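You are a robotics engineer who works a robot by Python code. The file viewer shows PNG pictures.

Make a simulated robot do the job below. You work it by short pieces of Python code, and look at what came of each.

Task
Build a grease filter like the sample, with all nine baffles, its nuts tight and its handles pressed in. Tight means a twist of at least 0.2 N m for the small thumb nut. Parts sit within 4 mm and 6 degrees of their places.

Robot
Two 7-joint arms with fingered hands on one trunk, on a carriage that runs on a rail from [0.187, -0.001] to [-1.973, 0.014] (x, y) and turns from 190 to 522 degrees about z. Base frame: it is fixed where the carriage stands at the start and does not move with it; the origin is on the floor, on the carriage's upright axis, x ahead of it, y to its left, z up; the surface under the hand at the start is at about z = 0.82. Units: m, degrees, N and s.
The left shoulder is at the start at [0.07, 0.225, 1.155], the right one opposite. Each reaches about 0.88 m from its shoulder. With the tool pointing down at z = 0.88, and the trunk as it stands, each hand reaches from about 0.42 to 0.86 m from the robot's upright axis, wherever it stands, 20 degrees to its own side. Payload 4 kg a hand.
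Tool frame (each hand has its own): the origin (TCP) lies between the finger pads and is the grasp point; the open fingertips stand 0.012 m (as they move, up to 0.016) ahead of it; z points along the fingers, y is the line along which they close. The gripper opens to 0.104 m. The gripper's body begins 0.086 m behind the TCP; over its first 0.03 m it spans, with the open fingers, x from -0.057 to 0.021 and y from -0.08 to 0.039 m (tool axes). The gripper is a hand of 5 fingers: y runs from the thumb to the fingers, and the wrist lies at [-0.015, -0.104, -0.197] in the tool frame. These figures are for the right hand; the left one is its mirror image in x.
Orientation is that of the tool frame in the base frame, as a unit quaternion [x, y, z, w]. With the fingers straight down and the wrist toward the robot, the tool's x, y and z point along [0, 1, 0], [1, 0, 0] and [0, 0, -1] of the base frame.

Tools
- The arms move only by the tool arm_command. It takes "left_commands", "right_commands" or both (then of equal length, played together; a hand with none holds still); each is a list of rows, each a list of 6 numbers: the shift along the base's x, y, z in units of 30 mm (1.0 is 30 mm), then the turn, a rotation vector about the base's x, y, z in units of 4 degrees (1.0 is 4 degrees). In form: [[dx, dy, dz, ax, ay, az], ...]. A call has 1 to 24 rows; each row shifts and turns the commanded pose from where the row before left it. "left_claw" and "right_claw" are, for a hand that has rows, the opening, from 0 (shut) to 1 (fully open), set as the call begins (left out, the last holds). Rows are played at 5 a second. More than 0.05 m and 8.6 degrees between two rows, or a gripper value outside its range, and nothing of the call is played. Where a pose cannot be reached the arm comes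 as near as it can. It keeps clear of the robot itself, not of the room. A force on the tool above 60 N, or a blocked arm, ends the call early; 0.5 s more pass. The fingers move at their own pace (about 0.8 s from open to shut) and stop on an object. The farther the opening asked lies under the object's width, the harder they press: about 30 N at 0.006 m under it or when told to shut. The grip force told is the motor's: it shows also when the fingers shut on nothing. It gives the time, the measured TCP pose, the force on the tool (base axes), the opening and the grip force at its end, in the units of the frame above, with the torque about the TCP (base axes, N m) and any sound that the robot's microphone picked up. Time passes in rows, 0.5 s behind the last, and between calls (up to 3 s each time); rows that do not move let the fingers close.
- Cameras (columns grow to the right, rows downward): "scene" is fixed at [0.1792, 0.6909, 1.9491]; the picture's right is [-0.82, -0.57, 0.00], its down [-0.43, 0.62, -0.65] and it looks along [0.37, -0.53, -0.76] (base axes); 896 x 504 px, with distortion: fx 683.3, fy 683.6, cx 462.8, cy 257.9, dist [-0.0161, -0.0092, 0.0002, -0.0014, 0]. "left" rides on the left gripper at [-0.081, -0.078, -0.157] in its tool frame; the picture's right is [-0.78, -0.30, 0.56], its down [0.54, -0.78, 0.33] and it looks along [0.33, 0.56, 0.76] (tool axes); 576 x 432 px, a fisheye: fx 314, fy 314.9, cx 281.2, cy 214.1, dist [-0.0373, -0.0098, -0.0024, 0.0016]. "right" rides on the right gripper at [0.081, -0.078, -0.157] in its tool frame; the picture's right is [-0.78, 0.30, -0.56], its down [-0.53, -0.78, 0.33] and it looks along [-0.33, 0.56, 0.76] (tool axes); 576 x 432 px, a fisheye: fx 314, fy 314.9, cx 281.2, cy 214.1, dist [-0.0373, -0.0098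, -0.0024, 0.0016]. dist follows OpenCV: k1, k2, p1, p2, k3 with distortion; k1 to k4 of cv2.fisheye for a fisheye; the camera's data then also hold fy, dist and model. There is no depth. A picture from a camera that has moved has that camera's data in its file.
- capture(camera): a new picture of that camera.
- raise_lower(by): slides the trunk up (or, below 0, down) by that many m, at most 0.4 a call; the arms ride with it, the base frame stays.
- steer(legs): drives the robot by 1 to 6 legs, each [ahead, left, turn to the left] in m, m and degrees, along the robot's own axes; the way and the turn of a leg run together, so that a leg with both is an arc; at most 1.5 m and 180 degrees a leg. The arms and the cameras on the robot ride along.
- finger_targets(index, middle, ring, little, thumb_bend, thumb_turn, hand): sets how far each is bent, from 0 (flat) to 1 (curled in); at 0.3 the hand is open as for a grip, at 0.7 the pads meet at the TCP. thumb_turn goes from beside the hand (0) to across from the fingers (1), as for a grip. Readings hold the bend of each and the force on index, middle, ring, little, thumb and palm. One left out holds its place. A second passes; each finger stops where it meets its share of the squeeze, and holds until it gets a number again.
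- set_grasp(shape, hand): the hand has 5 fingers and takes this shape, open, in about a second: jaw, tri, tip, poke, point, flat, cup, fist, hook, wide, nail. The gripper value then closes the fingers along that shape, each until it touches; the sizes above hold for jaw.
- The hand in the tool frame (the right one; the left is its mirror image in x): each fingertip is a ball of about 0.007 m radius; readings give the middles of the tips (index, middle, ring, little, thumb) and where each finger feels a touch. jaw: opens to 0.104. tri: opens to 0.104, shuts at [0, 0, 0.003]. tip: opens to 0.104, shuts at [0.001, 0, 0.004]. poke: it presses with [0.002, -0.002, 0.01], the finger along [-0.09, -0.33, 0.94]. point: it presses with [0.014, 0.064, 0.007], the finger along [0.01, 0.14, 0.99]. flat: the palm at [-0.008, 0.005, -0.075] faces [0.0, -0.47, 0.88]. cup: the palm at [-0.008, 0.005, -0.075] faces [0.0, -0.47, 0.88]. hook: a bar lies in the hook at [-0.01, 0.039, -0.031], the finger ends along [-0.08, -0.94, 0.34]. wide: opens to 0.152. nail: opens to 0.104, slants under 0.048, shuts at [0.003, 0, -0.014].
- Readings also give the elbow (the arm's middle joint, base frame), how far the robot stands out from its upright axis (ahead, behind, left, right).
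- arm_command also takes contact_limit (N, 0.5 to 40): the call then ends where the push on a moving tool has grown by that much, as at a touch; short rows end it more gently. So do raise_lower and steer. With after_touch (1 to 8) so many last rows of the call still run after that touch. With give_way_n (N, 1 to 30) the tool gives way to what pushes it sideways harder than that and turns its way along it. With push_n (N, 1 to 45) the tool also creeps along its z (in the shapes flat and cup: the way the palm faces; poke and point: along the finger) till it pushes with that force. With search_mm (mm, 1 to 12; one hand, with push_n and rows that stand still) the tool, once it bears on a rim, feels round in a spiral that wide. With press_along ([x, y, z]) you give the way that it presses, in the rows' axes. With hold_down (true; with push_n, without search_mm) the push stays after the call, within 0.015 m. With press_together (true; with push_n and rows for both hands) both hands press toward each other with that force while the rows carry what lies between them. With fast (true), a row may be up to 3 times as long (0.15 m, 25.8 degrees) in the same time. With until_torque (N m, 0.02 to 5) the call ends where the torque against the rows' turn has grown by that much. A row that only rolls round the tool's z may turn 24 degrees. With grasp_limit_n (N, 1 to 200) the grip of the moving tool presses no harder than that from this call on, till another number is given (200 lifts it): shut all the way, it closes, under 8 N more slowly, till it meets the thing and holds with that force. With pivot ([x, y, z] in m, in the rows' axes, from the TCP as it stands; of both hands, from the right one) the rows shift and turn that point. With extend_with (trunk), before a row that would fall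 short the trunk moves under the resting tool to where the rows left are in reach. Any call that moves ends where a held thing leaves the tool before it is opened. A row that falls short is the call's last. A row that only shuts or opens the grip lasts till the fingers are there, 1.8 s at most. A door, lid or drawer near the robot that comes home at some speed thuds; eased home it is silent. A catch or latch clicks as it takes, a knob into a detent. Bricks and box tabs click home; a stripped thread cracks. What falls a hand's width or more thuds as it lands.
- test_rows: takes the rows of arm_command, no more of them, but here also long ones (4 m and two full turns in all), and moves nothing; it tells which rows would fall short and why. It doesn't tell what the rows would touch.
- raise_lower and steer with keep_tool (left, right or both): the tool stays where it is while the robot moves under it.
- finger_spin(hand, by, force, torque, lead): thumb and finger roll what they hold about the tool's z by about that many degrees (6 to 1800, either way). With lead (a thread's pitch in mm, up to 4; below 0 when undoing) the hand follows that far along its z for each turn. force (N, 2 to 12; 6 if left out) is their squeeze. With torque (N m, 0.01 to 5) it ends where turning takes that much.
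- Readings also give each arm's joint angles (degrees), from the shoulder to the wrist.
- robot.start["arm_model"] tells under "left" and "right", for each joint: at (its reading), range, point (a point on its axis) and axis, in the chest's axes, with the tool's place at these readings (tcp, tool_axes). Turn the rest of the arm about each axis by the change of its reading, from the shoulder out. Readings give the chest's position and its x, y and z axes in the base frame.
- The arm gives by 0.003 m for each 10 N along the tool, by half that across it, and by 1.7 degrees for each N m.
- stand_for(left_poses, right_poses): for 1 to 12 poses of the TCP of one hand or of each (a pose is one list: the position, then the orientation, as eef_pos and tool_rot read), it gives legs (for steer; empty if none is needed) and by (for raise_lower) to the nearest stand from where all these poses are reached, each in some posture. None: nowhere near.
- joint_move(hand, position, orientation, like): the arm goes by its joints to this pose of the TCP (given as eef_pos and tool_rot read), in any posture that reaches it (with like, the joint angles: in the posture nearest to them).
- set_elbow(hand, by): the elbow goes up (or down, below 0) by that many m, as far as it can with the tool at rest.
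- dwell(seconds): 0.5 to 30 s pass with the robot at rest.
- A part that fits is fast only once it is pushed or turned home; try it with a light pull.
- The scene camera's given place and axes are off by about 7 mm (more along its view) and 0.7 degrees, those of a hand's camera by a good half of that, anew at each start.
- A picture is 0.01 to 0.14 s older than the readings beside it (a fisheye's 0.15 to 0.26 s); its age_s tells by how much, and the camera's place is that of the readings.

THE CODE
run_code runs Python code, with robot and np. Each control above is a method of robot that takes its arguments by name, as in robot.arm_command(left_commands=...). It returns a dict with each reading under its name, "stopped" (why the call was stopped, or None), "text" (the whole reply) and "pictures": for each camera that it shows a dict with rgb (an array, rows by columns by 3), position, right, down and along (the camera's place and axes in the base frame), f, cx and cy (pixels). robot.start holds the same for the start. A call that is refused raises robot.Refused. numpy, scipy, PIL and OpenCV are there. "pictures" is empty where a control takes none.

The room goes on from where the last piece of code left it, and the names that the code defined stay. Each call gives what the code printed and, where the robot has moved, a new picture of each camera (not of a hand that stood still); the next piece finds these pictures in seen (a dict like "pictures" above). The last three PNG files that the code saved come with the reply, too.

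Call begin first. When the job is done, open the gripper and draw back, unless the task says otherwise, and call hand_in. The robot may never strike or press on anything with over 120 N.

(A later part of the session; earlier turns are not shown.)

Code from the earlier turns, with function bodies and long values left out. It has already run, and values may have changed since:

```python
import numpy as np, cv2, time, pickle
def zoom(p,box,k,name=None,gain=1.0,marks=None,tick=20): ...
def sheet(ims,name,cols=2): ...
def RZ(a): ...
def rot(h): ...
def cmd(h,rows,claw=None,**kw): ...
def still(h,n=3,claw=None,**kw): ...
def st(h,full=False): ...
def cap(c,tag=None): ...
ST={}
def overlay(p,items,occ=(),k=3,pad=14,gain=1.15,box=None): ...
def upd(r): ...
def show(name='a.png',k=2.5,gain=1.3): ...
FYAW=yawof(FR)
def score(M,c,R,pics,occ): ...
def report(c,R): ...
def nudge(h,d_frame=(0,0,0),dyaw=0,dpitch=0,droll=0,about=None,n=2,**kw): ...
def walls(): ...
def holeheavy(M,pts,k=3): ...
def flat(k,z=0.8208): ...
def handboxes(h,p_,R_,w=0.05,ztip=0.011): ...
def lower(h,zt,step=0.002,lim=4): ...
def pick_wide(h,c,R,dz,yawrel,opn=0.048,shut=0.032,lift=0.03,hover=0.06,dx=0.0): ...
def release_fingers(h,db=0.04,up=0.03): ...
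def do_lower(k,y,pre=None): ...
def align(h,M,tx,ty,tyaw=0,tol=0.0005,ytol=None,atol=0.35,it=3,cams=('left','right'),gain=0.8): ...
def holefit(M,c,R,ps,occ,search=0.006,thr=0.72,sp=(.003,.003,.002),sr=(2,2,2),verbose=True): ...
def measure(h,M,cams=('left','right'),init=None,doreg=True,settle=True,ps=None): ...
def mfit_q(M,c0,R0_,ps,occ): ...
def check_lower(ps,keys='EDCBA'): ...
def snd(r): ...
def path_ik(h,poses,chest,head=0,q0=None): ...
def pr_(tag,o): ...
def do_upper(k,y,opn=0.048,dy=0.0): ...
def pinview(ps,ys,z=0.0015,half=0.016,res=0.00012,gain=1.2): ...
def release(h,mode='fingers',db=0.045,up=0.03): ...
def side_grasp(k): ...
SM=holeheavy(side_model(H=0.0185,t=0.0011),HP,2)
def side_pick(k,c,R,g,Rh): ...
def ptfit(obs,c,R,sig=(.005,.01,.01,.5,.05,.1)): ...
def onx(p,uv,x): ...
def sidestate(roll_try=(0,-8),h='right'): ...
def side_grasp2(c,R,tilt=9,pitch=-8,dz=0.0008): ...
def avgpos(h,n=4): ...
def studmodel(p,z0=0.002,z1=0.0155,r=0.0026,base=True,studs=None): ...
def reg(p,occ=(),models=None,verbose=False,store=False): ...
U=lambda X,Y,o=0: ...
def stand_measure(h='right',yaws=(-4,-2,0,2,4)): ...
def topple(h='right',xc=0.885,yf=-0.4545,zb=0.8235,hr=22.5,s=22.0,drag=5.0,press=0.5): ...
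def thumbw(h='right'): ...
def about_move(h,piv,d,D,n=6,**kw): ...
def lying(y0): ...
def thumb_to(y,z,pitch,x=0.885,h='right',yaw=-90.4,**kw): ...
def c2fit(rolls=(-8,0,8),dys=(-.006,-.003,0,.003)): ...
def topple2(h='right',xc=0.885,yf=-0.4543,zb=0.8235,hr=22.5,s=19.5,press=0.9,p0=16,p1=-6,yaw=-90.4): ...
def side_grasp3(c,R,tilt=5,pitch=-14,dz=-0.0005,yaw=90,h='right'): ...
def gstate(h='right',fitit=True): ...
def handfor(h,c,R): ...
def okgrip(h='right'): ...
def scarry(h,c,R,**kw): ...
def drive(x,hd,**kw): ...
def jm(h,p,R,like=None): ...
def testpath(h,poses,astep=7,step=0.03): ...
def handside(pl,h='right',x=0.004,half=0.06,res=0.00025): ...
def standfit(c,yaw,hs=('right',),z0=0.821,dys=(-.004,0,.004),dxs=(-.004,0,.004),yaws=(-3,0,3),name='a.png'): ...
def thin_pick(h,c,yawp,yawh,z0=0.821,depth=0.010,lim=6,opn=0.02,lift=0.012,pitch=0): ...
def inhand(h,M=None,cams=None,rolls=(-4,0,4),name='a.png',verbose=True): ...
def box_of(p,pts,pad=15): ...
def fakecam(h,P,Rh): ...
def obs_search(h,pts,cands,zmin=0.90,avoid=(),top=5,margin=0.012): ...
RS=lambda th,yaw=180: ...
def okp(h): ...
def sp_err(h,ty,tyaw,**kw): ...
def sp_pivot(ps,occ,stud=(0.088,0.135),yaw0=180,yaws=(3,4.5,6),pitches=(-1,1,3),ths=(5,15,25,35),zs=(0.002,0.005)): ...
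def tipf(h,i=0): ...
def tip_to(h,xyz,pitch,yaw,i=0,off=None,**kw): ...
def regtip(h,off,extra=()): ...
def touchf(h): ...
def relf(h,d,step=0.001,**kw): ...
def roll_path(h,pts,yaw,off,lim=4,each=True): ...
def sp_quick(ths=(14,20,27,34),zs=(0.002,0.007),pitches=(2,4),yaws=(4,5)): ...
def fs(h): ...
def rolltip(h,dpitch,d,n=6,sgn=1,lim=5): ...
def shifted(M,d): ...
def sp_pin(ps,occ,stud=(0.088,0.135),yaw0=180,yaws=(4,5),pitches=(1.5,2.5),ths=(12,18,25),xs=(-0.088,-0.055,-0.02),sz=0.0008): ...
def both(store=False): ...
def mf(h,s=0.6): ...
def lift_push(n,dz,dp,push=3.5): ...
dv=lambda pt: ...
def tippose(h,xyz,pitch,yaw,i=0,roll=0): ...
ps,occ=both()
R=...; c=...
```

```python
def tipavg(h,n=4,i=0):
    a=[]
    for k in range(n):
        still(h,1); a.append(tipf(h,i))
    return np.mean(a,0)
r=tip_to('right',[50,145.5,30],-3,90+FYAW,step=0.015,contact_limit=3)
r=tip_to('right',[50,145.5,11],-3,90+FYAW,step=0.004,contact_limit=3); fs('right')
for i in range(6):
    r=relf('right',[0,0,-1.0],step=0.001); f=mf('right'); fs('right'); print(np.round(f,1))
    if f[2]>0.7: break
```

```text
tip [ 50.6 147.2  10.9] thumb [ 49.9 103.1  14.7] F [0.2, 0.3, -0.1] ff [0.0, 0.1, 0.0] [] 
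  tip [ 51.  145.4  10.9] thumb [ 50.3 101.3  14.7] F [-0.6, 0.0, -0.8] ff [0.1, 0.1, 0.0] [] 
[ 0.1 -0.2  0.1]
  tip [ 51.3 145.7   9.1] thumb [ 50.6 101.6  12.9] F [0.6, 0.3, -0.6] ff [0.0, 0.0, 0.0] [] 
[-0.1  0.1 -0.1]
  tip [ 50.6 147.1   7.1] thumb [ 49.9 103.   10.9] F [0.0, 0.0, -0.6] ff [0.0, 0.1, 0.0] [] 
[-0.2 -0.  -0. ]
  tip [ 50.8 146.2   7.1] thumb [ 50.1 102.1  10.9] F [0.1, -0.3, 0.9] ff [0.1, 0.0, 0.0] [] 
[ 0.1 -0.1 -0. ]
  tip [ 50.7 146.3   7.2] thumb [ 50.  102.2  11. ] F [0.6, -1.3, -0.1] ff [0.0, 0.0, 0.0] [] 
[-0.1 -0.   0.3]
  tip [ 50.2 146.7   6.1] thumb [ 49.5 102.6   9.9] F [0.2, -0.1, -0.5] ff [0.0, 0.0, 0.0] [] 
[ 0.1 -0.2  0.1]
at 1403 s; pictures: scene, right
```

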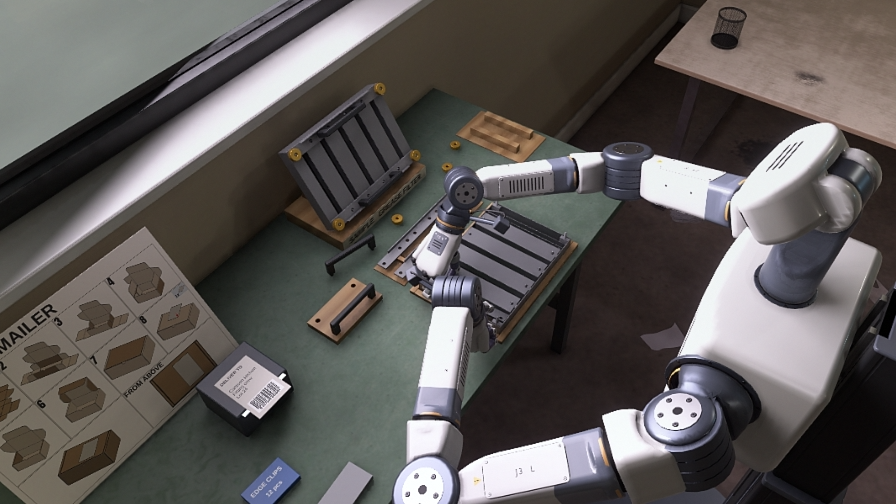

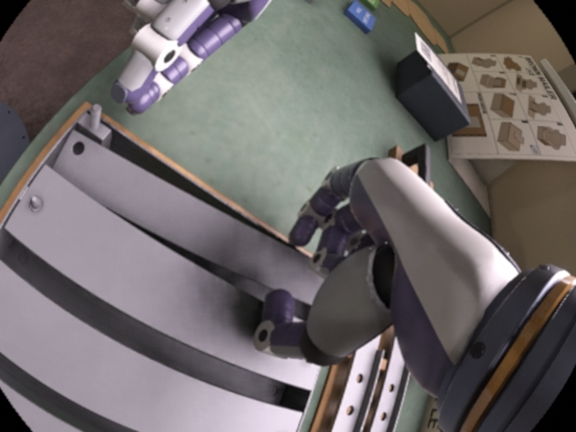

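```python
for i in range(4):
    r=relf('right',[0,0,-0.7],step=0.001); f=mf('right'); fs('right'); print(np.round(f,1))
    if f[2]>0.7: break
def slide_in(h,d,n,push=1.2,**kw):
    v=RZ(FYAW)@np.array(d,float)*1e-3/n/0.03
    return cmd(h,[list(v)+[0,0,0]]*n,push_n=push,press_along=[0,0,-1],**kw)
if f[2]>0.7:
    for i in range(4):
        r=slide_in('right',[0,-1.2,0],3); f=mf('right'); fs('right'); print(np.round(f,1))
        if f[1]>1.5: break
```

```text
tip [ 50.3 146.2   7.1] thumb [ 49.9 102.    9.4] F [-0.2, 0.5, 1.4] ff [1.4, 0.0, 0.0] [(0, [45.7, 141.3, 0.1])] beta -55 r 9.7
[-0.1  0.3  0.8]
  tip [ 49.6 146.6   7.4] thumb [ 50.1 101.7   9.1] F [-0.4, 0.3, 1.9] ff [2.6, 0.0, 0.1] [(0, [46.2, 142.8, 1.1])] beta -59 r 8.1
[-0.4  0.4  2.2]
  tip [ 49.9 143.7   7.9] thumb [ 50.  100.   10.2] F [-0.2, -0.2, 0.3] ff [0.2, 0.1, 0.0] [] 
[-0.2 -0.   0.5]
  tip [ 49.5 143.6   7. ] thumb [49.6 99.9  9.1] F [0.2, 1.1, 3.1] ff [3.0, 0.1, 0.0] [(0, [47.4, 140.8, 1.0])] beta -65 r 7.0
[0.5 0.8 2.6]
  tip [ 49.3 143.9   7.4] thumb [49.4 98.9  9.4] F [0.3, 2.2, 0.5] ff [2.8, 0.1, 0.0] [(0, [50.9, 139.3, 3.2])] beta -42 r 6.4
[-0.5  2.5  1.6]
at 1411 s; pictures: scene, right
```

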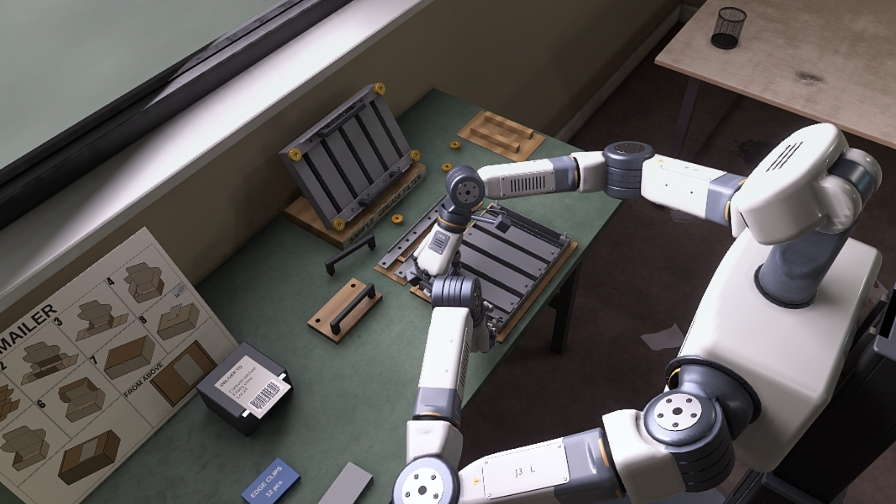

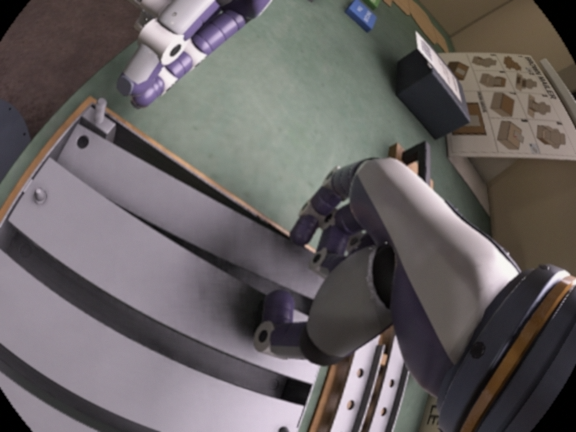

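```python
def lift2(h,dz,n,push=3.0,dp=0,dy=0,sg=-1,**kw):
    v=RZ(FYAW)@np.array([0,dy,dz],float)*1e-3/n/0.03
    ax=RZ(FYAW)@np.array([1,0,0])*dp/n/4
    piv=rot(h)@np.array(ST[h+'_fingertips'][0])
    if dp: kw['pivot']=[float(x) for x in piv]
    return cmd(h,[list(v)+list(ax)]*n,push_n=push,press_along=[0,sg,0],**kw)
for i in range(2):
    lift2('right',2.2,4,push=2.2); f=mf('right'); fs('right'); print(np.round(f,1))
ps,occ=both()
c,R=sp_pin(ps,occ,ths=(18,26),xs=(-0.05,0.05))
sheet([overlay(p,[(SM,c,R)],occ=occ,k=3,gain=1.4) for p in ps],'a.png',2)
```

```text
tip [ 50.5 142.1   6.9] thumb [50.4 98.3 10.3] F [-0.6, 2.6, -2.3] ff [4.4, 0.0, 0.0] [(0, [53.1, 138.9, 2.1])] beta -56 r 6.3
[ 0.   2.2 -1.2]
  tip [ 51.7 144.7  11.7] thumb [50.8 99.7 14.3] F [-0.8, 0.8, -1.0] ff [2.5, 0.0, 0.0] [(0, [54.4, 138.8, 6.8])] beta -39 r 8.1
[-1.   1.2 -0.7]
  reg left [ 1.4  0.3 -0.3] n49
  reg right [ 0.2 -0.8 -0.3] n47
0.88  in frame (mm) x -0.3 y 127.2 z 1.0 yaw,pitch,roll [-174.76    1.86  -27.92]
0.88  in frame (mm) x -0.3 y 127.2 z 1.0 yaw,pitch,roll [-174.76    1.86  -27.93]
   [('hole', [-50.0, 122.6, -0.6]), ('edge', [-50.7, 128.8, 2.7]), ('bend', [-48.1, 105.1, -10.0])]
   [('hole', [49.5, 131.8, 2.6]), ('edge', [48.8, 137.9, 5.9]), ('bend', [51.4, 114.2, -6.7])]
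   [('hole', [87.3, 135.2, 3.9]), ('edge', [86.6, 141.4, 7.1]), ('bend', [89.2, 117.6, -5.5])]
at 1414 s; pictures: scene, right, a.png
```

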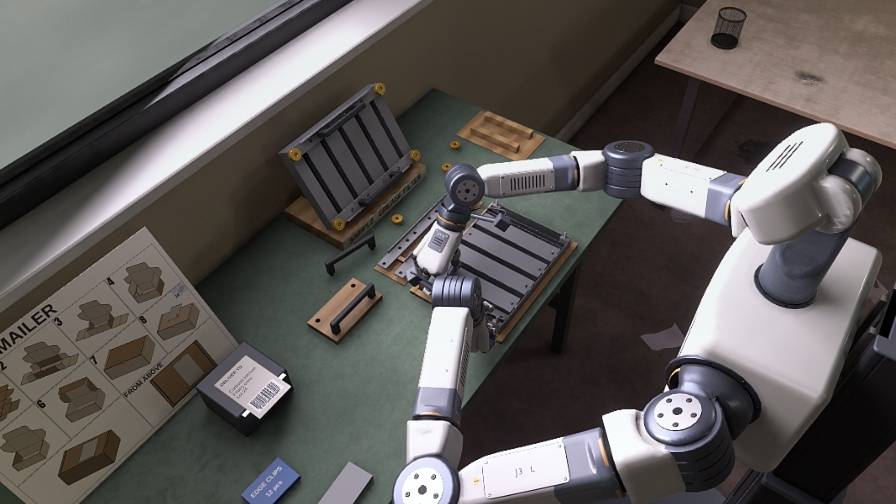

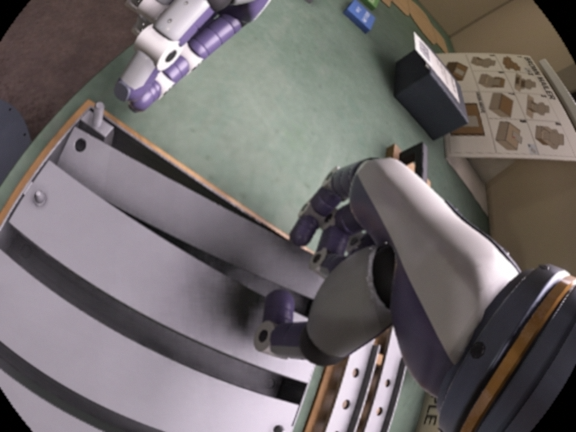

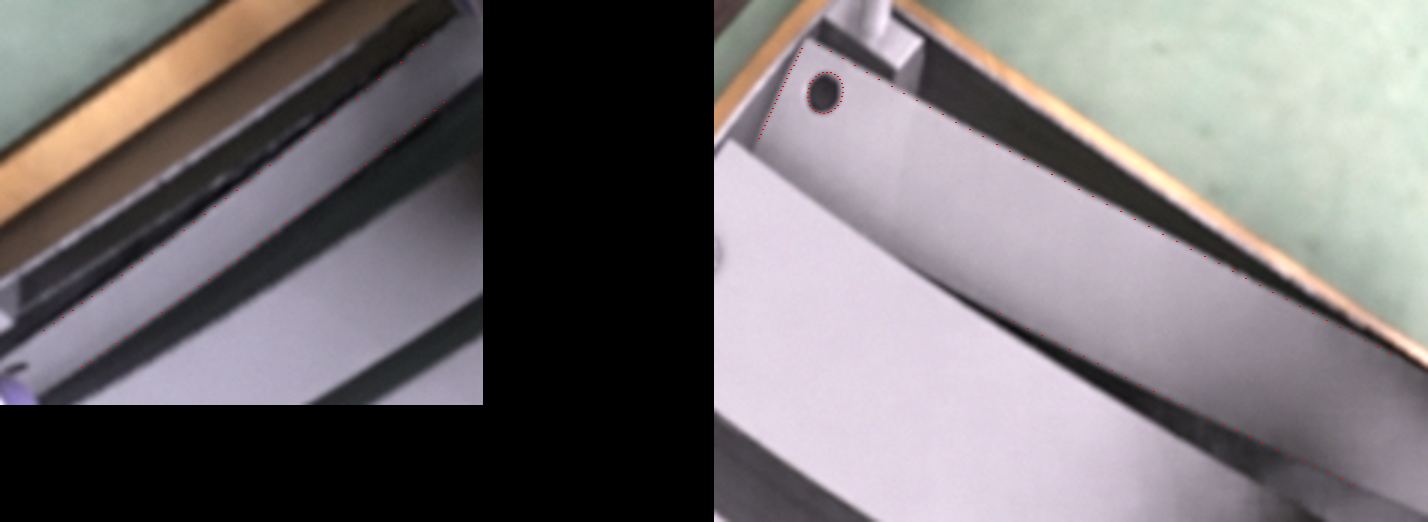

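```python
relf('right',[0,5,0],step=0.001); fs('right')
relf('right',[0,0,12],step=0.006)
r=tip_to('right',[-48,139,24],-4,90+FYAW,step=0.015,contact_limit=3); fs('right')
ps,occ=both()
c,R=sp_pin(ps,occ,ths=(18,26),xs=(-0.05,))
r=tip_to('right',[-48,138.5,11],-4,90+FYAW,step=0.004,contact_limit=3); fs('right')
for i in range(8):
    r=relf('right',[0,0,-0.9],step=0.001); f=mf('right',0.5); fs('right'); print(np.round(f,1))
    if f[2]>0.7: break
```

```text
tip [ 50.1 148.6  11.5] thumb [ 49.3 103.6  13.9] F [0.0, 0.5, -0.5] ff [0.0, 0.1, 0.0] [] 
  tip [-50.6 137.6  25. ] thumb [-51.   92.7  28.4] F [-0.9, 0.7, -0.4] ff [0.0, 0.1, 0.0] [] 
  reg left [ 0.4  0.5 -0.4] n101
  reg right [1.8 1.  0.6] n51
0.47  in frame (mm) x 0.2 y 128.9 z 2.3 yaw,pitch,roll [-175.91    0.22  -27.26]
0.44  in frame (mm) x 0.6 y 127.7 z 0.6 yaw,pitch,roll [-175.2     1.01  -26.86]
   [('hole', [-49.7, 125.3, 2.1]), ('edge', [-50.1, 131.5, 5.4]), ('bend', [-48.4, 107.6, -7.0])]
   [('hole', [88.0, 135.2, 2.7]), ('edge', [87.5, 141.4, 5.9]), ('bend', [89.3, 117.4, -6.5])]
  tip [-48.2 139.6   9.7] thumb [-49.   94.6  13.1] F [0.4, 0.2, 0.3] ff [0.0, 0.1, 0.0] [] 
  tip [-47.6 139.6  10. ] thumb [-48.4  94.6  13.4] F [0.3, -0.3, -0.6] ff [0.1, 0.0, 0.0] [] 
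[ 0.1 -0.1  0.1]
  tip [-46.5 139.2   7.9] thumb [-47.3  94.2  11.3] F [0.4, 0.1, 0.3] ff [0.1, 0.0, 0.0] [] 
[-0.2 -0.2 -0. ]
  tip [-46.4 139.6   7. ] thumb [-47.2  94.6  10.4] F [-0.1, -0.3, 0.5] ff [0.0, 0.0, 0.0] [] 
[ 0.1 -0.3  0.2]
  tip [-47.4 140.4   6. ] thumb [-48.2  95.4   9.4] F [0.4, 0.6, 0.2] ff [0.8, 0.0, 0.0] [(0, [-51.0, 143.0, -1.0])] beta -69 r 8.3
[ 0.1 -0.   0.6]
  tip [-47.9 139.2   6.3] thumb [-48.4  95.6   9.9] F [-0.3, 0.4, 1.5] ff [1.4, 0.0, 0.0] [(0, [-50.9, 142.2, -0.5])] beta -67 r 8.0
[-0.1  0.2  1.6]
at 1427 s; pictures: scene, right
```

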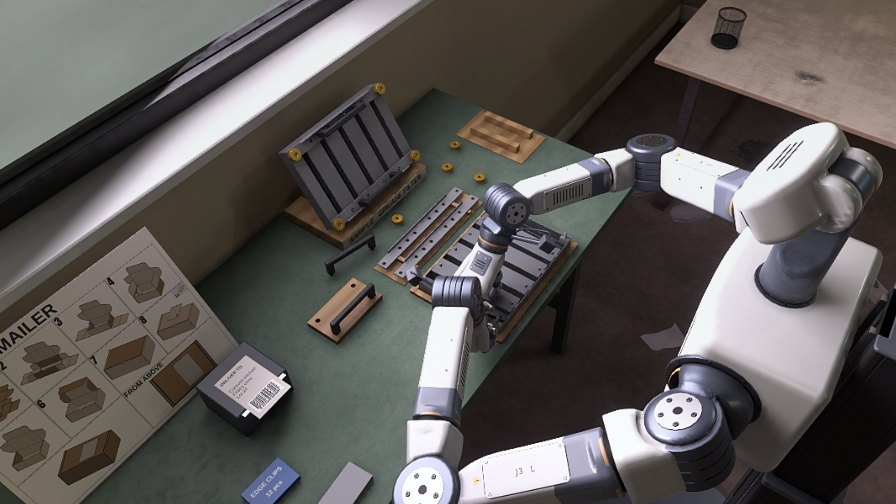

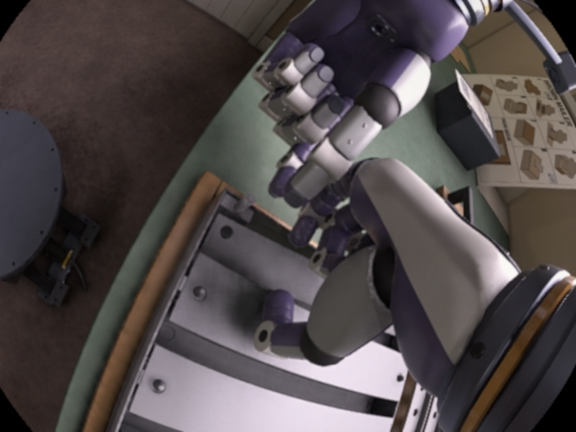

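```python
for i in range(7):
    r=slide_in('right',[0,-1.3,0],3,push=1.2); f=mf('right',0.5); fs('right'); print(np.round(f,1))
    if f[1]>2.0: break
pr=cap('right'); pl=cap('left')
sheet([zoom(pr,(200,140,380,320),4,gain=1.5),zoom(pl,(200,150,380,330),4,gain=1.5)],'a.png',2)
```

```text
tip [-46.1 139.    5.1] thumb [-46.3  94.6   9.3] F [0.6, 0.4, 0.3] ff [0.6, 0.0, 0.1] [(0, [-49.1, 142.6, -0.6])] beta -57 r 7.4
[0.  0.7 0.7]
  tip [-47.3 137.6   6. ] thumb [-47.5  93.2  10.2] F [-0.7, 0.1, 0.3] ff [0.1, 0.0, 0.0] [] 
[-0.1  0.4 -0.2]
  tip [-46.2 135.9   5.3] thumb [-46.4  91.5   9.5] F [-0.2, 1.2, 1.9] ff [1.7, 0.0, 0.3] [(0, [-46.1, 137.4, 0.9])] beta -71 r 4.6
[-0.7  0.3  1.8]
  tip [-46.6 135.4   4.1] thumb [-47.   90.3   8.1] F [-0.4, 1.2, 2.4] ff [2.1, 0.0, 0.0] [(0, [-47.0, 133.9, -0.5])] beta -72 r 4.9
[-0.4  0.7  1.7]
  tip [-47.2 135.3   5. ] thumb [-47.1  90.3   9. ] F [-0.3, 2.6, 1.6] ff [3.1, 0.0, 0.0] [(0, [-45.5, 130.5, 2.0])] beta -32 r 6.0
[-0.4  2.4  0.9]
at 1434 s; pictures: scene, right, a.png
```

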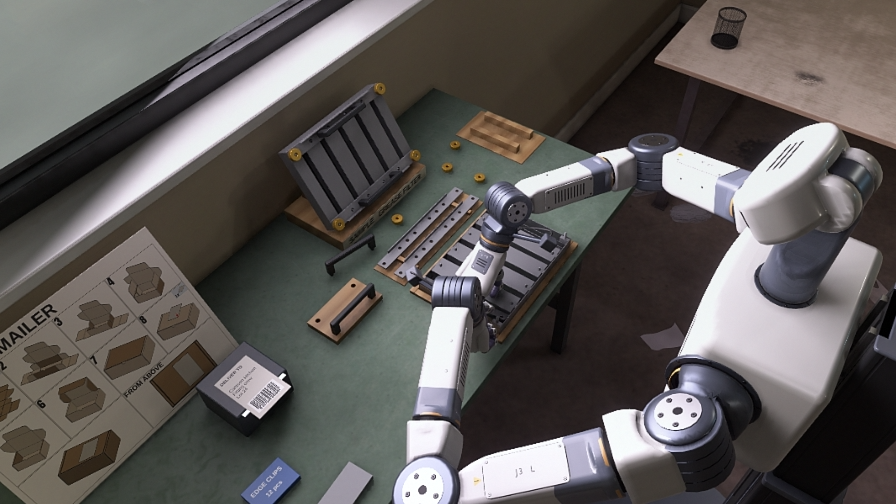

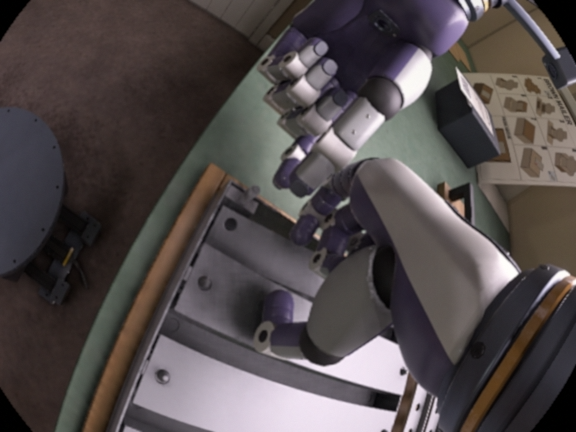

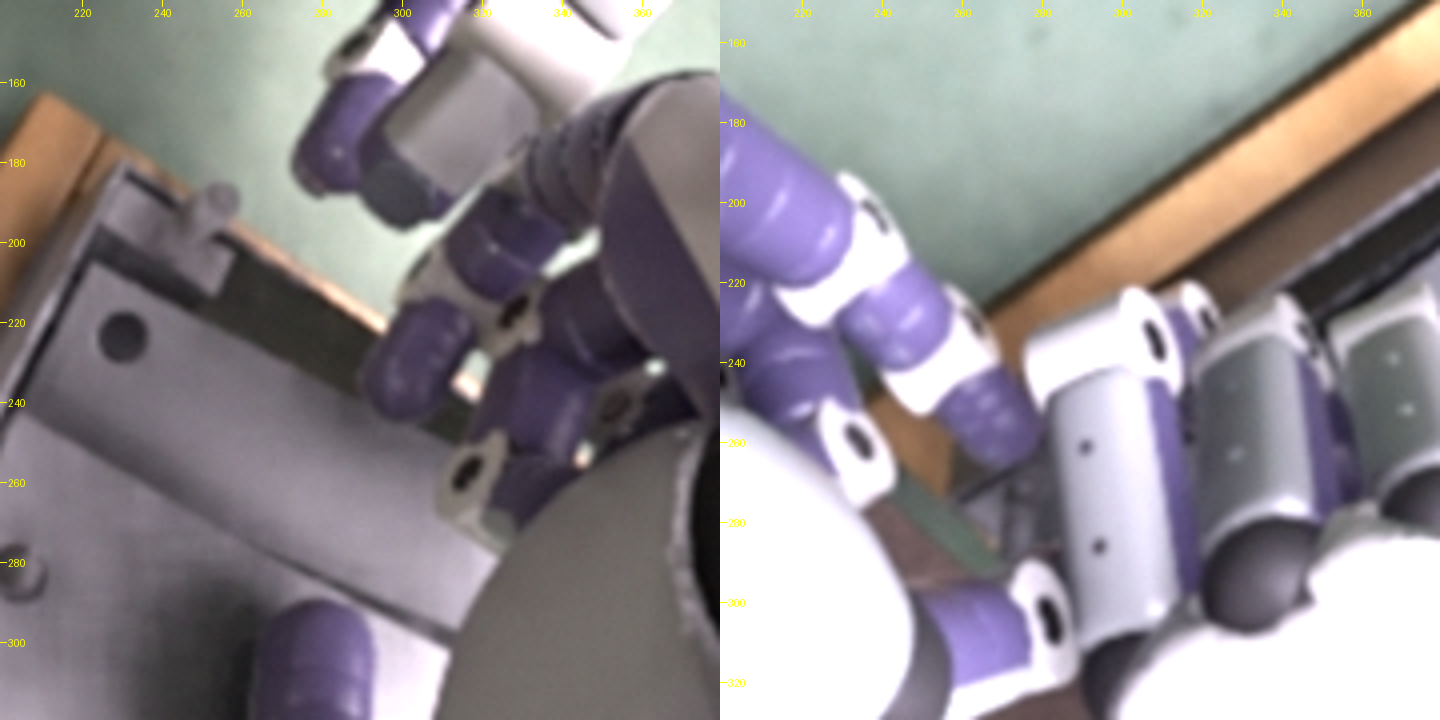

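```python
r=tip_to('left',[-74,151,8.5],-58,90+FYAW,step=0.003,contact_limit=2.5); fs('left'); fs('right')
for i in range(3):
    lift2('right',4.7,6,push=3.0,dp=1.5,hold_down=True); f=mf('right',0.5); fs('right'); print(np.round(f,1))
    if ST['right_finger forces'][0]<0.8: break
pr=cap('right'); pl=cap('left')
sheet([zoom(pr,(200,140,380,320),4,gain=1.5),zoom(pl,(200,150,380,330),4,gain=1.5)],'a.png',2)
```

```text
tip [-75.2 149.8   8.1] thumb [-76.2 134.   35.2] F [0.2, 0.8, -0.5] ff [0.1, 0.0, 0.0] [] 
  tip [-47.2 134.5   5.6] thumb [-47.1  90.2   8.8] F [-0.9, 3.2, 1.0] ff [3.1, 0.0, 0.0] [(0, [-45.9, 130.1, 2.8])] beta -33 r 5.4
  tip [-47.5 135.2   9.3] thumb [-47.6  89.5  12.8] F [-1.1, 3.3, -2.9] ff [4.7, 0.0, 0.0] [(0, [-44.4, 130.1, 5.3])] beta -38 r 7.1
[-1.3  3.1 -2.2]
  tip [-47.4 134.4  13.6] thumb [-47.1  89.9  14.7] F [0.0, 3.3, -1.9] ff [6.2, 0.1, 0.0] [(0, [-43.6, 129.9, 8.8])] beta -46 r 7.5
[ 0.4  4.3 -1.7]
  tip [-47.4 133.3  19.1] thumb [-47.2  88.8  19.2] F [0.1, 1.9, -0.9] ff [5.6, 0.1, 0.1] [(0, [-44.3, 128.4, 14.7])] beta -42 r 7.3
[ 0.   2.8 -1.8]
at 1442 s; pictures: scene, right, left, a.png
```

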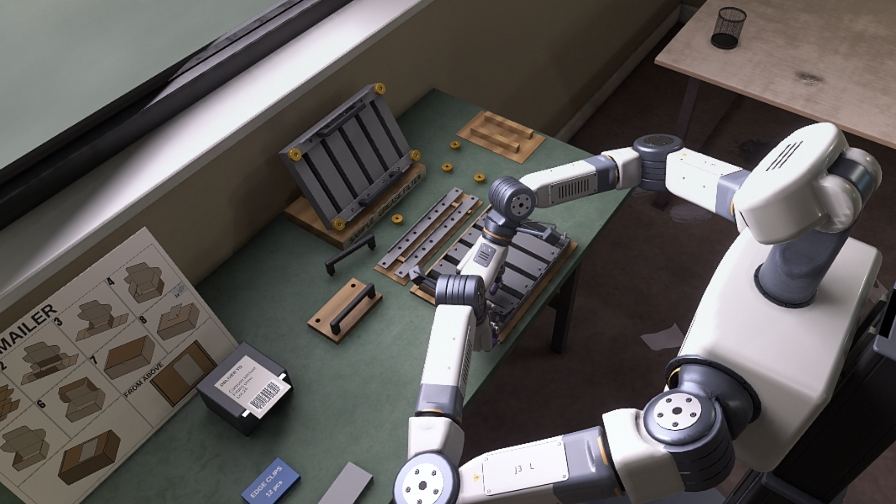

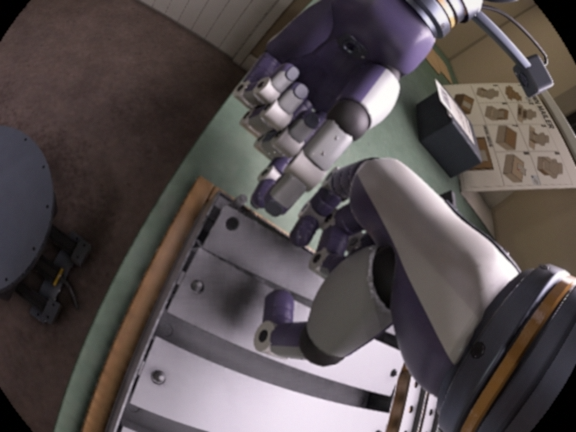

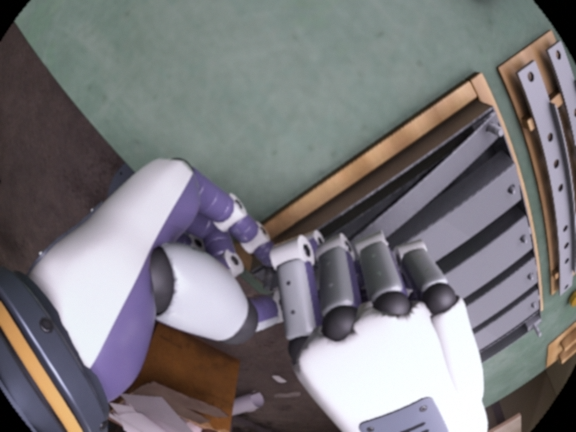

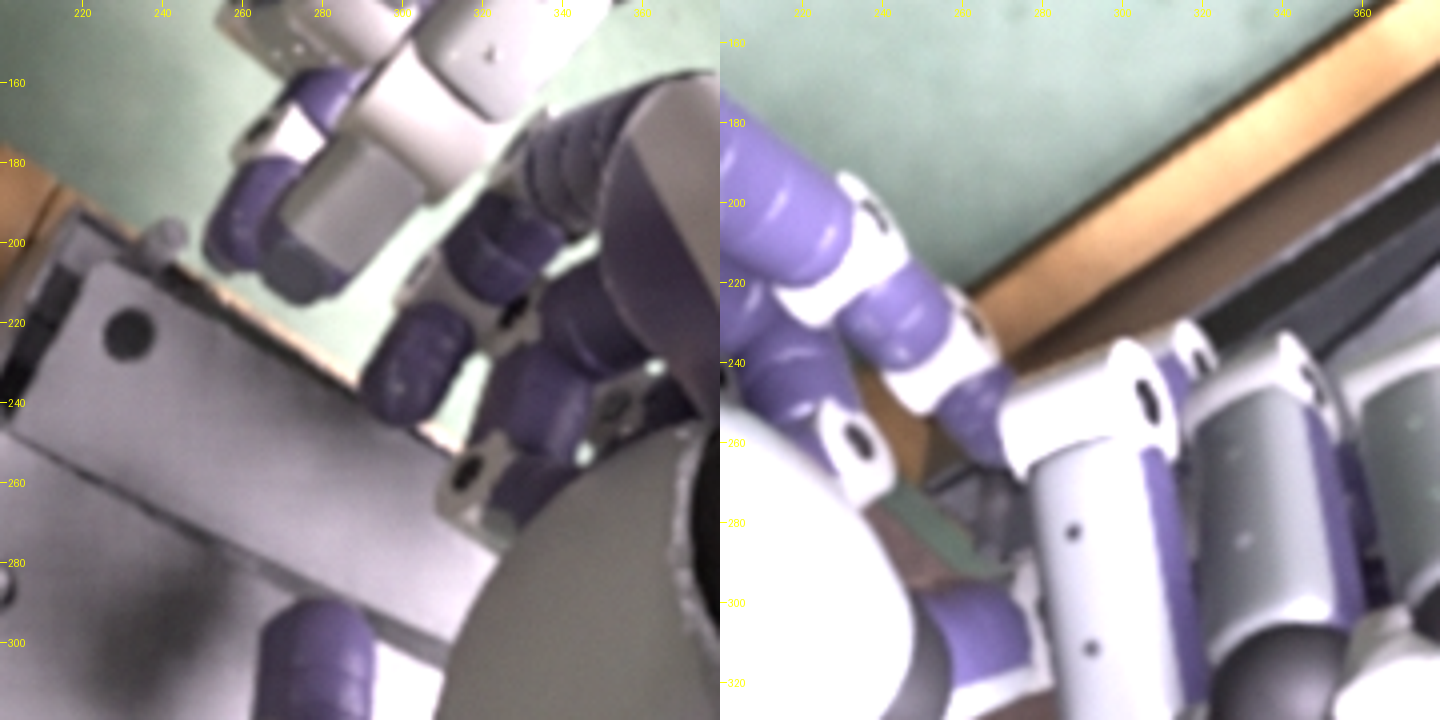

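```python
r=relf('left',[0,-14,0],step=0.002,contact_limit=2.5); fs('left'); fs('right')
if not r['stopped']:
    r=relf('left',[0,-8,-0.5],step=0.0015,contact_limit=2.5); fs('left'); fs('right')
pr=cap('right'); pl=cap('left')
sheet([zoom(pr,(200,140,380,320),4,gain=1.5),zoom(pl,(200,150,380,330),4,gain=1.5)],'a.png',2)
```

```text
tip [-74.7 137.9   6.7] thumb [-75.6 122.1  33.8] F [-0.5, -0.5, 0.0] ff [0.0, 0.0, 0.0] [] 
  tip [-47.4 133.1  19.1] thumb [-47.2  88.6  19.2] F [0.3, 3.7, -1.2] ff [4.6, 0.0, 0.0] [(0, [-44.3, 129.8, 15.1])] beta -51 r 6.1
  tip [-73.3 128.5   7.4] thumb [-74.3 112.7  34.5] F [-0.5, 0.7, 0.2] ff [0.0, 0.0, 0.0] [] 
  tip [-47.4 133.1  19.1] thumb [-47.2  88.6  19.2] F [0.7, 2.8, -0.5] ff [4.7, 0.0, 0.1] [(0, [-43.8, 129.0, 14.3])] beta -50 r 7.3
at 1445 s; pictures: scene, left, a.png
```

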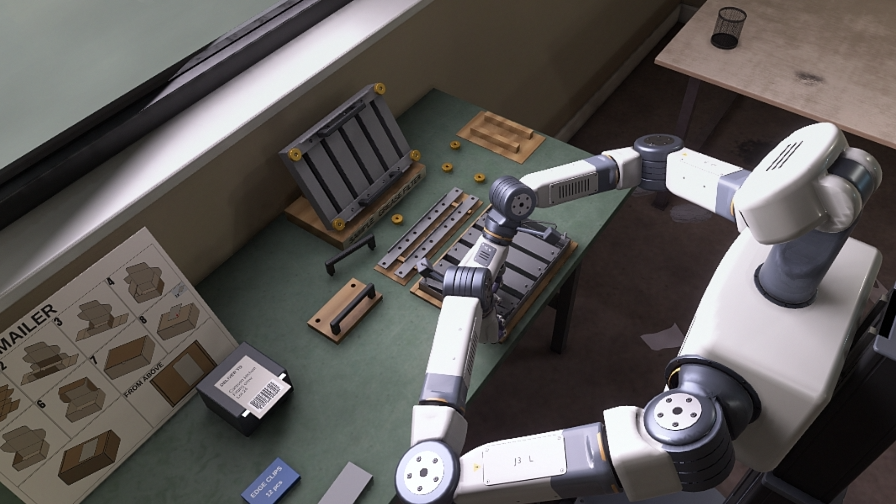

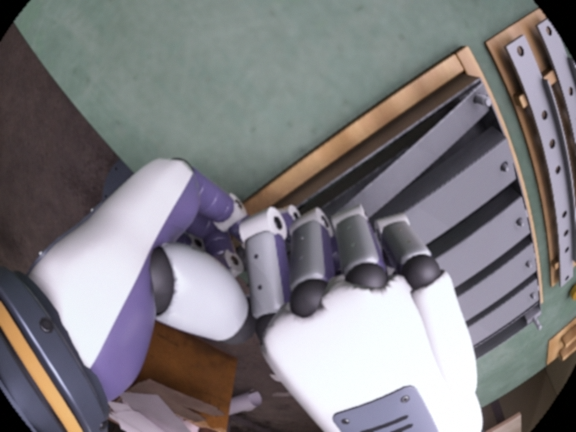

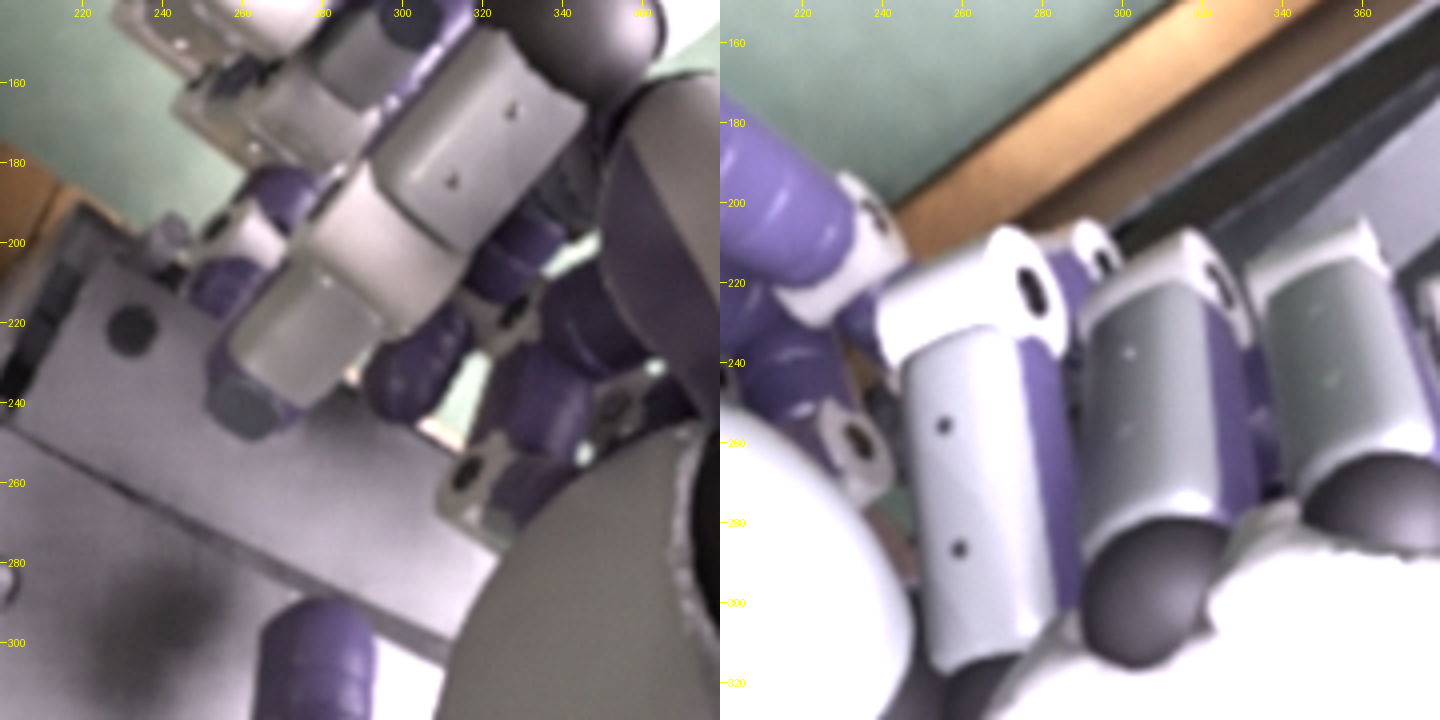

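```python
r=relf('left',[0,-6,-0.3],step=0.001,contact_limit=2.0); fs('left'); fs('right'); print(mf('left'))
pr=cap('right')
zoom(pr,(200,140,380,320),4,gain=1.5,name='a.png')
```

```text
tip [-76.2 121.1   7.2] thumb [-77.2 105.3  34.3] F [0.2, 0.5, -0.9] ff [1.1, 0.0, 0.0] [(0, [-76.3, 118.3, 12.3])] beta 62 r 5.8
  tip [-47.4 133.6  19.5] thumb [-47.2  89.1  19.4] F [1.7, 2.9, -0.1] ff [4.3, 0.0, 0.0] [(0, [-45.1, 128.0, 16.0])] beta -32 r 7.0
[-0.35  0.85 -1.24]
at 1448 s; pictures: scene, left, a.png
```

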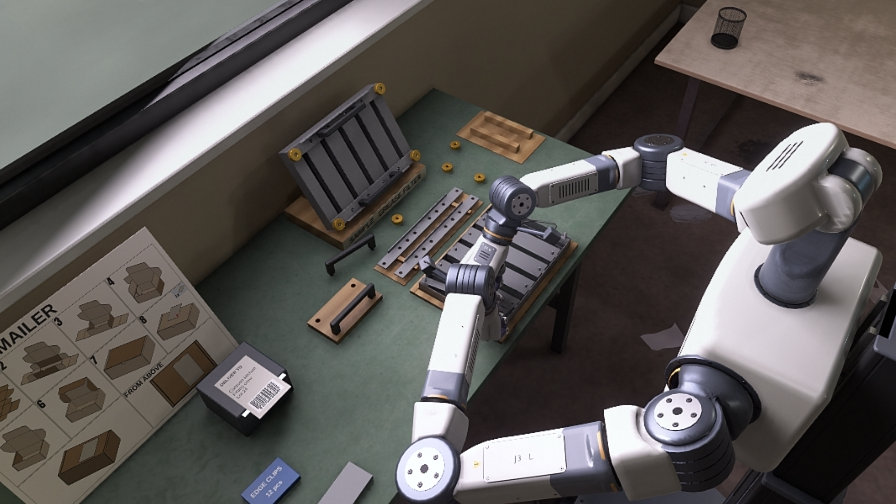

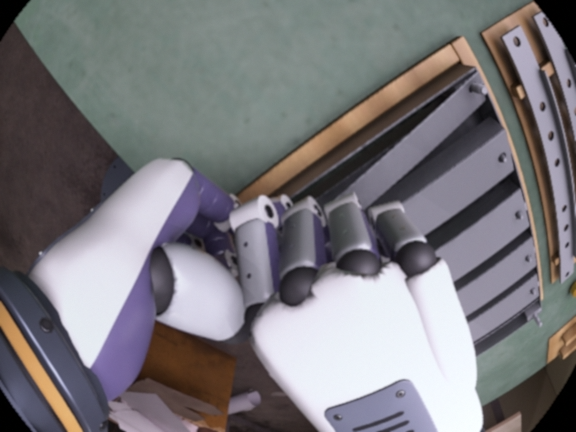

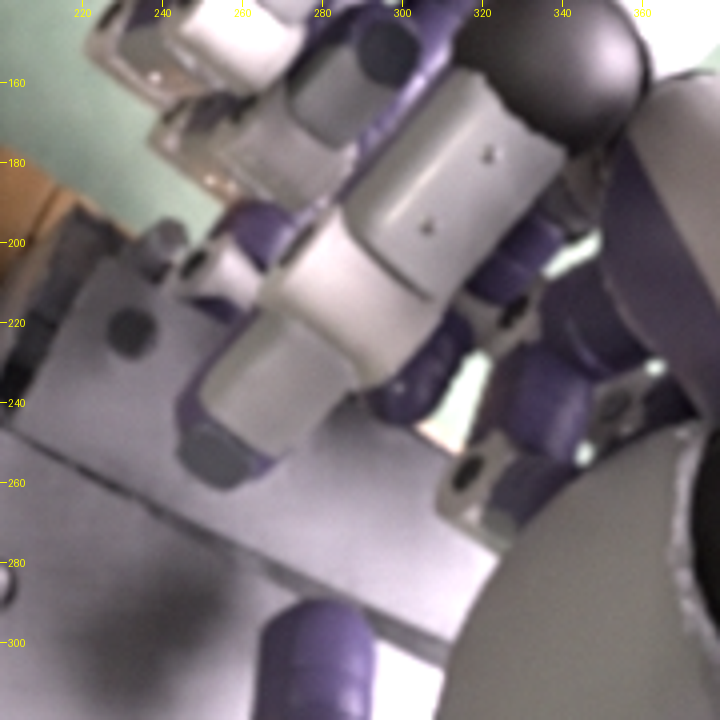

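```python
still('left',6,claw=0.0,grasp_limit_n=6); fs('left'); fs('right'); st('left',True)
pr=cap('right')
zoom(pr,(200,140,380,320),4,gain=1.5,name='a.png')
```

```text
tip [-74.  118.3  11.8] thumb [-75.1 113.6  24.2] F [-1.5, 0.1, -0.1] ff [3.5, 0.1, 2.1] [(0, [-73.9, 115.7, 16.8]), (4, [-75.6, 118.1, 18.3])] beta 62 r 5.6
  tip [-47.8 134.1  19. ] thumb [-47.6  88.7  19.4] F [-0.1, 2.1, 0.5] ff [2.2, 0.1, 0.1] [(0, [-47.0, 128.9, 18.5])] beta -6 r 5.3
left pos [5.800e-01 7.000e-04 8.726e-01] ypr [ 89.7 -57.9   0.6] F [-1.5, 0.1, -0.1] T [-0.02, 0.0, 0.02] w 0.0067 gf 5.9 ff [3.5, 0.1, 0.0, 0.0, 2.1, 0.1]
   j [62.1, 34.1, -71.4, 106.6, 77.1, -79.1, 156.4] elbow [0.4284, 0.3981, 1.0291] chest [0.0953, 0.0001, 1.1596] 
   tips [[-0.0017, 0.0099, 0.004], [0.0082, -0.0031, -0.0592], [0.0247, -0.0048, -0.0654], [0.0366, -0.0061, -0.0702], [-0.0006, -0.0031, 0.0014]] [0.68, 1.0, 1.0, 1.0, 0.72, 1.0]
at 1451 s; pictures: scene, left, a.png
```

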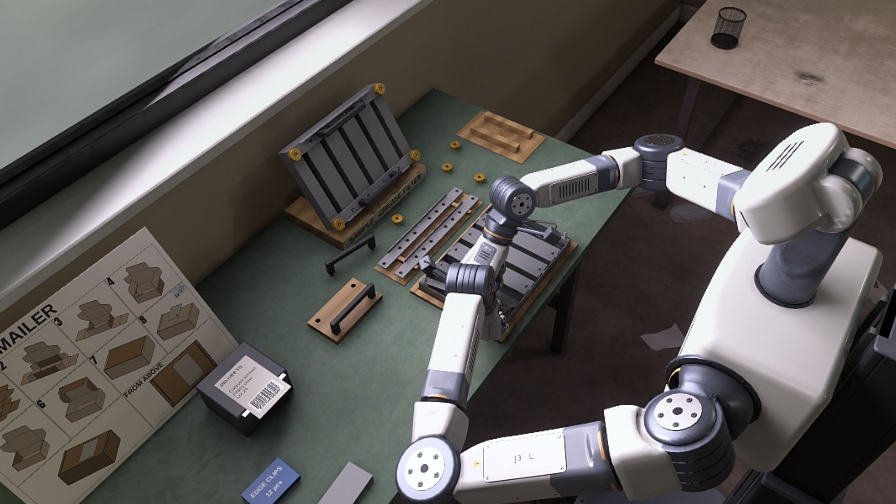

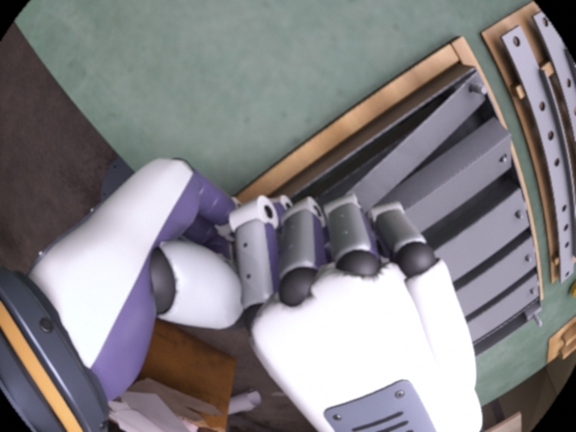

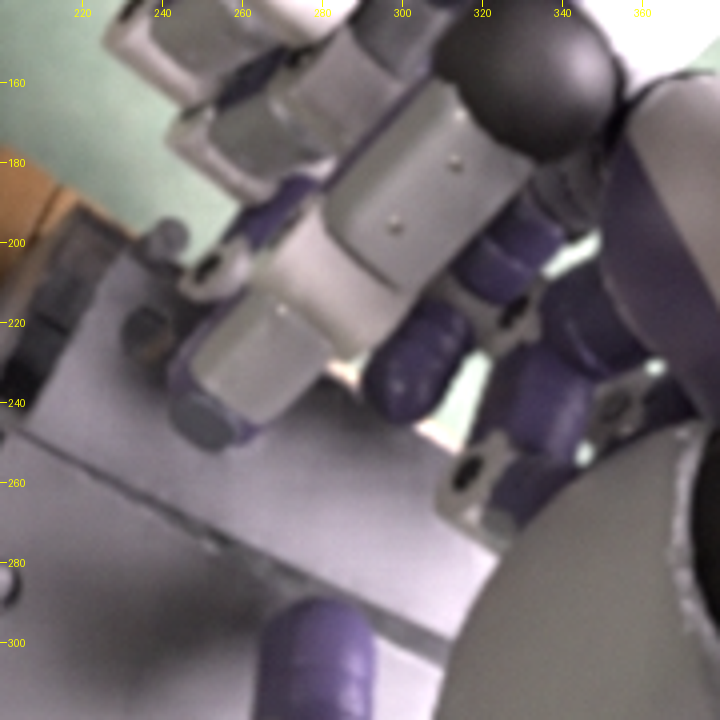

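```python
still('left',3); fs('left')
relf('right',[0,6,0],step=0.0015); fs('right'); fs('left')
relf('right',[12,0,10],step=0.004,contact_limit=3)
relf('right',[10,-10,25],step=0.008,contact_limit=3); fs('right'); fs('left')
ps,occ=both()
c,R=sp_pin(ps,occ,ths=(18,26),pitches=(-6,-8),yaws=(4,5.5),xs=(-0.088,-0.075))
sheet([overlay(p,[(SM,c,R)],occ=occ,k=3,gain=1.4) for p in ps],'a.png',2)
```

```text
tip [-75.  118.9  12.6] thumb [-75.1 113.7  24.2] F [-1.1, 1.6, 0.1] ff [3.6, 0.0, 2.2] [(0, [-73.6, 116.3, 16.9]), (4, [-75.6, 117.6, 17.9])] beta 59 r 5.2
  tip [-47.4 137.2  19.8] thumb [-48.1  94.3  19.8] F [0.8, -1.3, -1.0] ff [0.1, 0.0, 0.1] [(0, [-61.1, 154.2, 76.6])] beta 73 r 60.9
  tip [-74.7 118.7  12.2] thumb [-74.3 112.4  24.9] F [-1.0, 1.8, 0.7] ff [0.9, 0.1, 0.5] [(0, [-73.8, 115.8, 15.7]), (4, [-60.1, 153.1, 76.1])] beta 50 r 4.6
  tip [-26.4 126.8  54.7] thumb [-26.8  82.7  54.6] F [0.6, -0.6, -0.7] ff [0.0, 0.1, 0.0] [] 
  tip [-75.4 117.4  12.8] thumb [-74.7 112.6  23.5] F [-0.2, 0.1, 0.7] ff [4.2, 0.0, 3.7] [(0, [-73.4, 115.9, 16.7]), (4, [-75.5, 115.4, 19.0])] beta 68 r 4.7
  reg left [-1.4 -0.3 -0.1] n62
  reg right none
0.76  in frame (mm) x 1.9 y 126.0 z 11.4 yaw,pitch,roll [-173.87   -4.99  -26.53]
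0.75  in frame (mm) x 1.9 y 126.0 z 11.3 yaw,pitch,roll [-173.89   -5.12  -26.33]
   [('hole', [-85.3, 116.6, 19.0]), ('edge', [-85.7, 122.9, 22.1]), ('bend', [-84.2, 98.7, 10.1])]
   [('hole', [-72.4, 118.0, 17.9]), ('edge', [-72.8, 124.3, 21.0]), ('bend', [-71.3, 100.1, 9.0])]
   [('hole', [89.0, 135.3, 3.7]), ('edge', [88.6, 141.6, 6.8]), ('bend', [90.2, 117.5, -5.2])]
at 1456 s; pictures: scene, right, left, a.png
```

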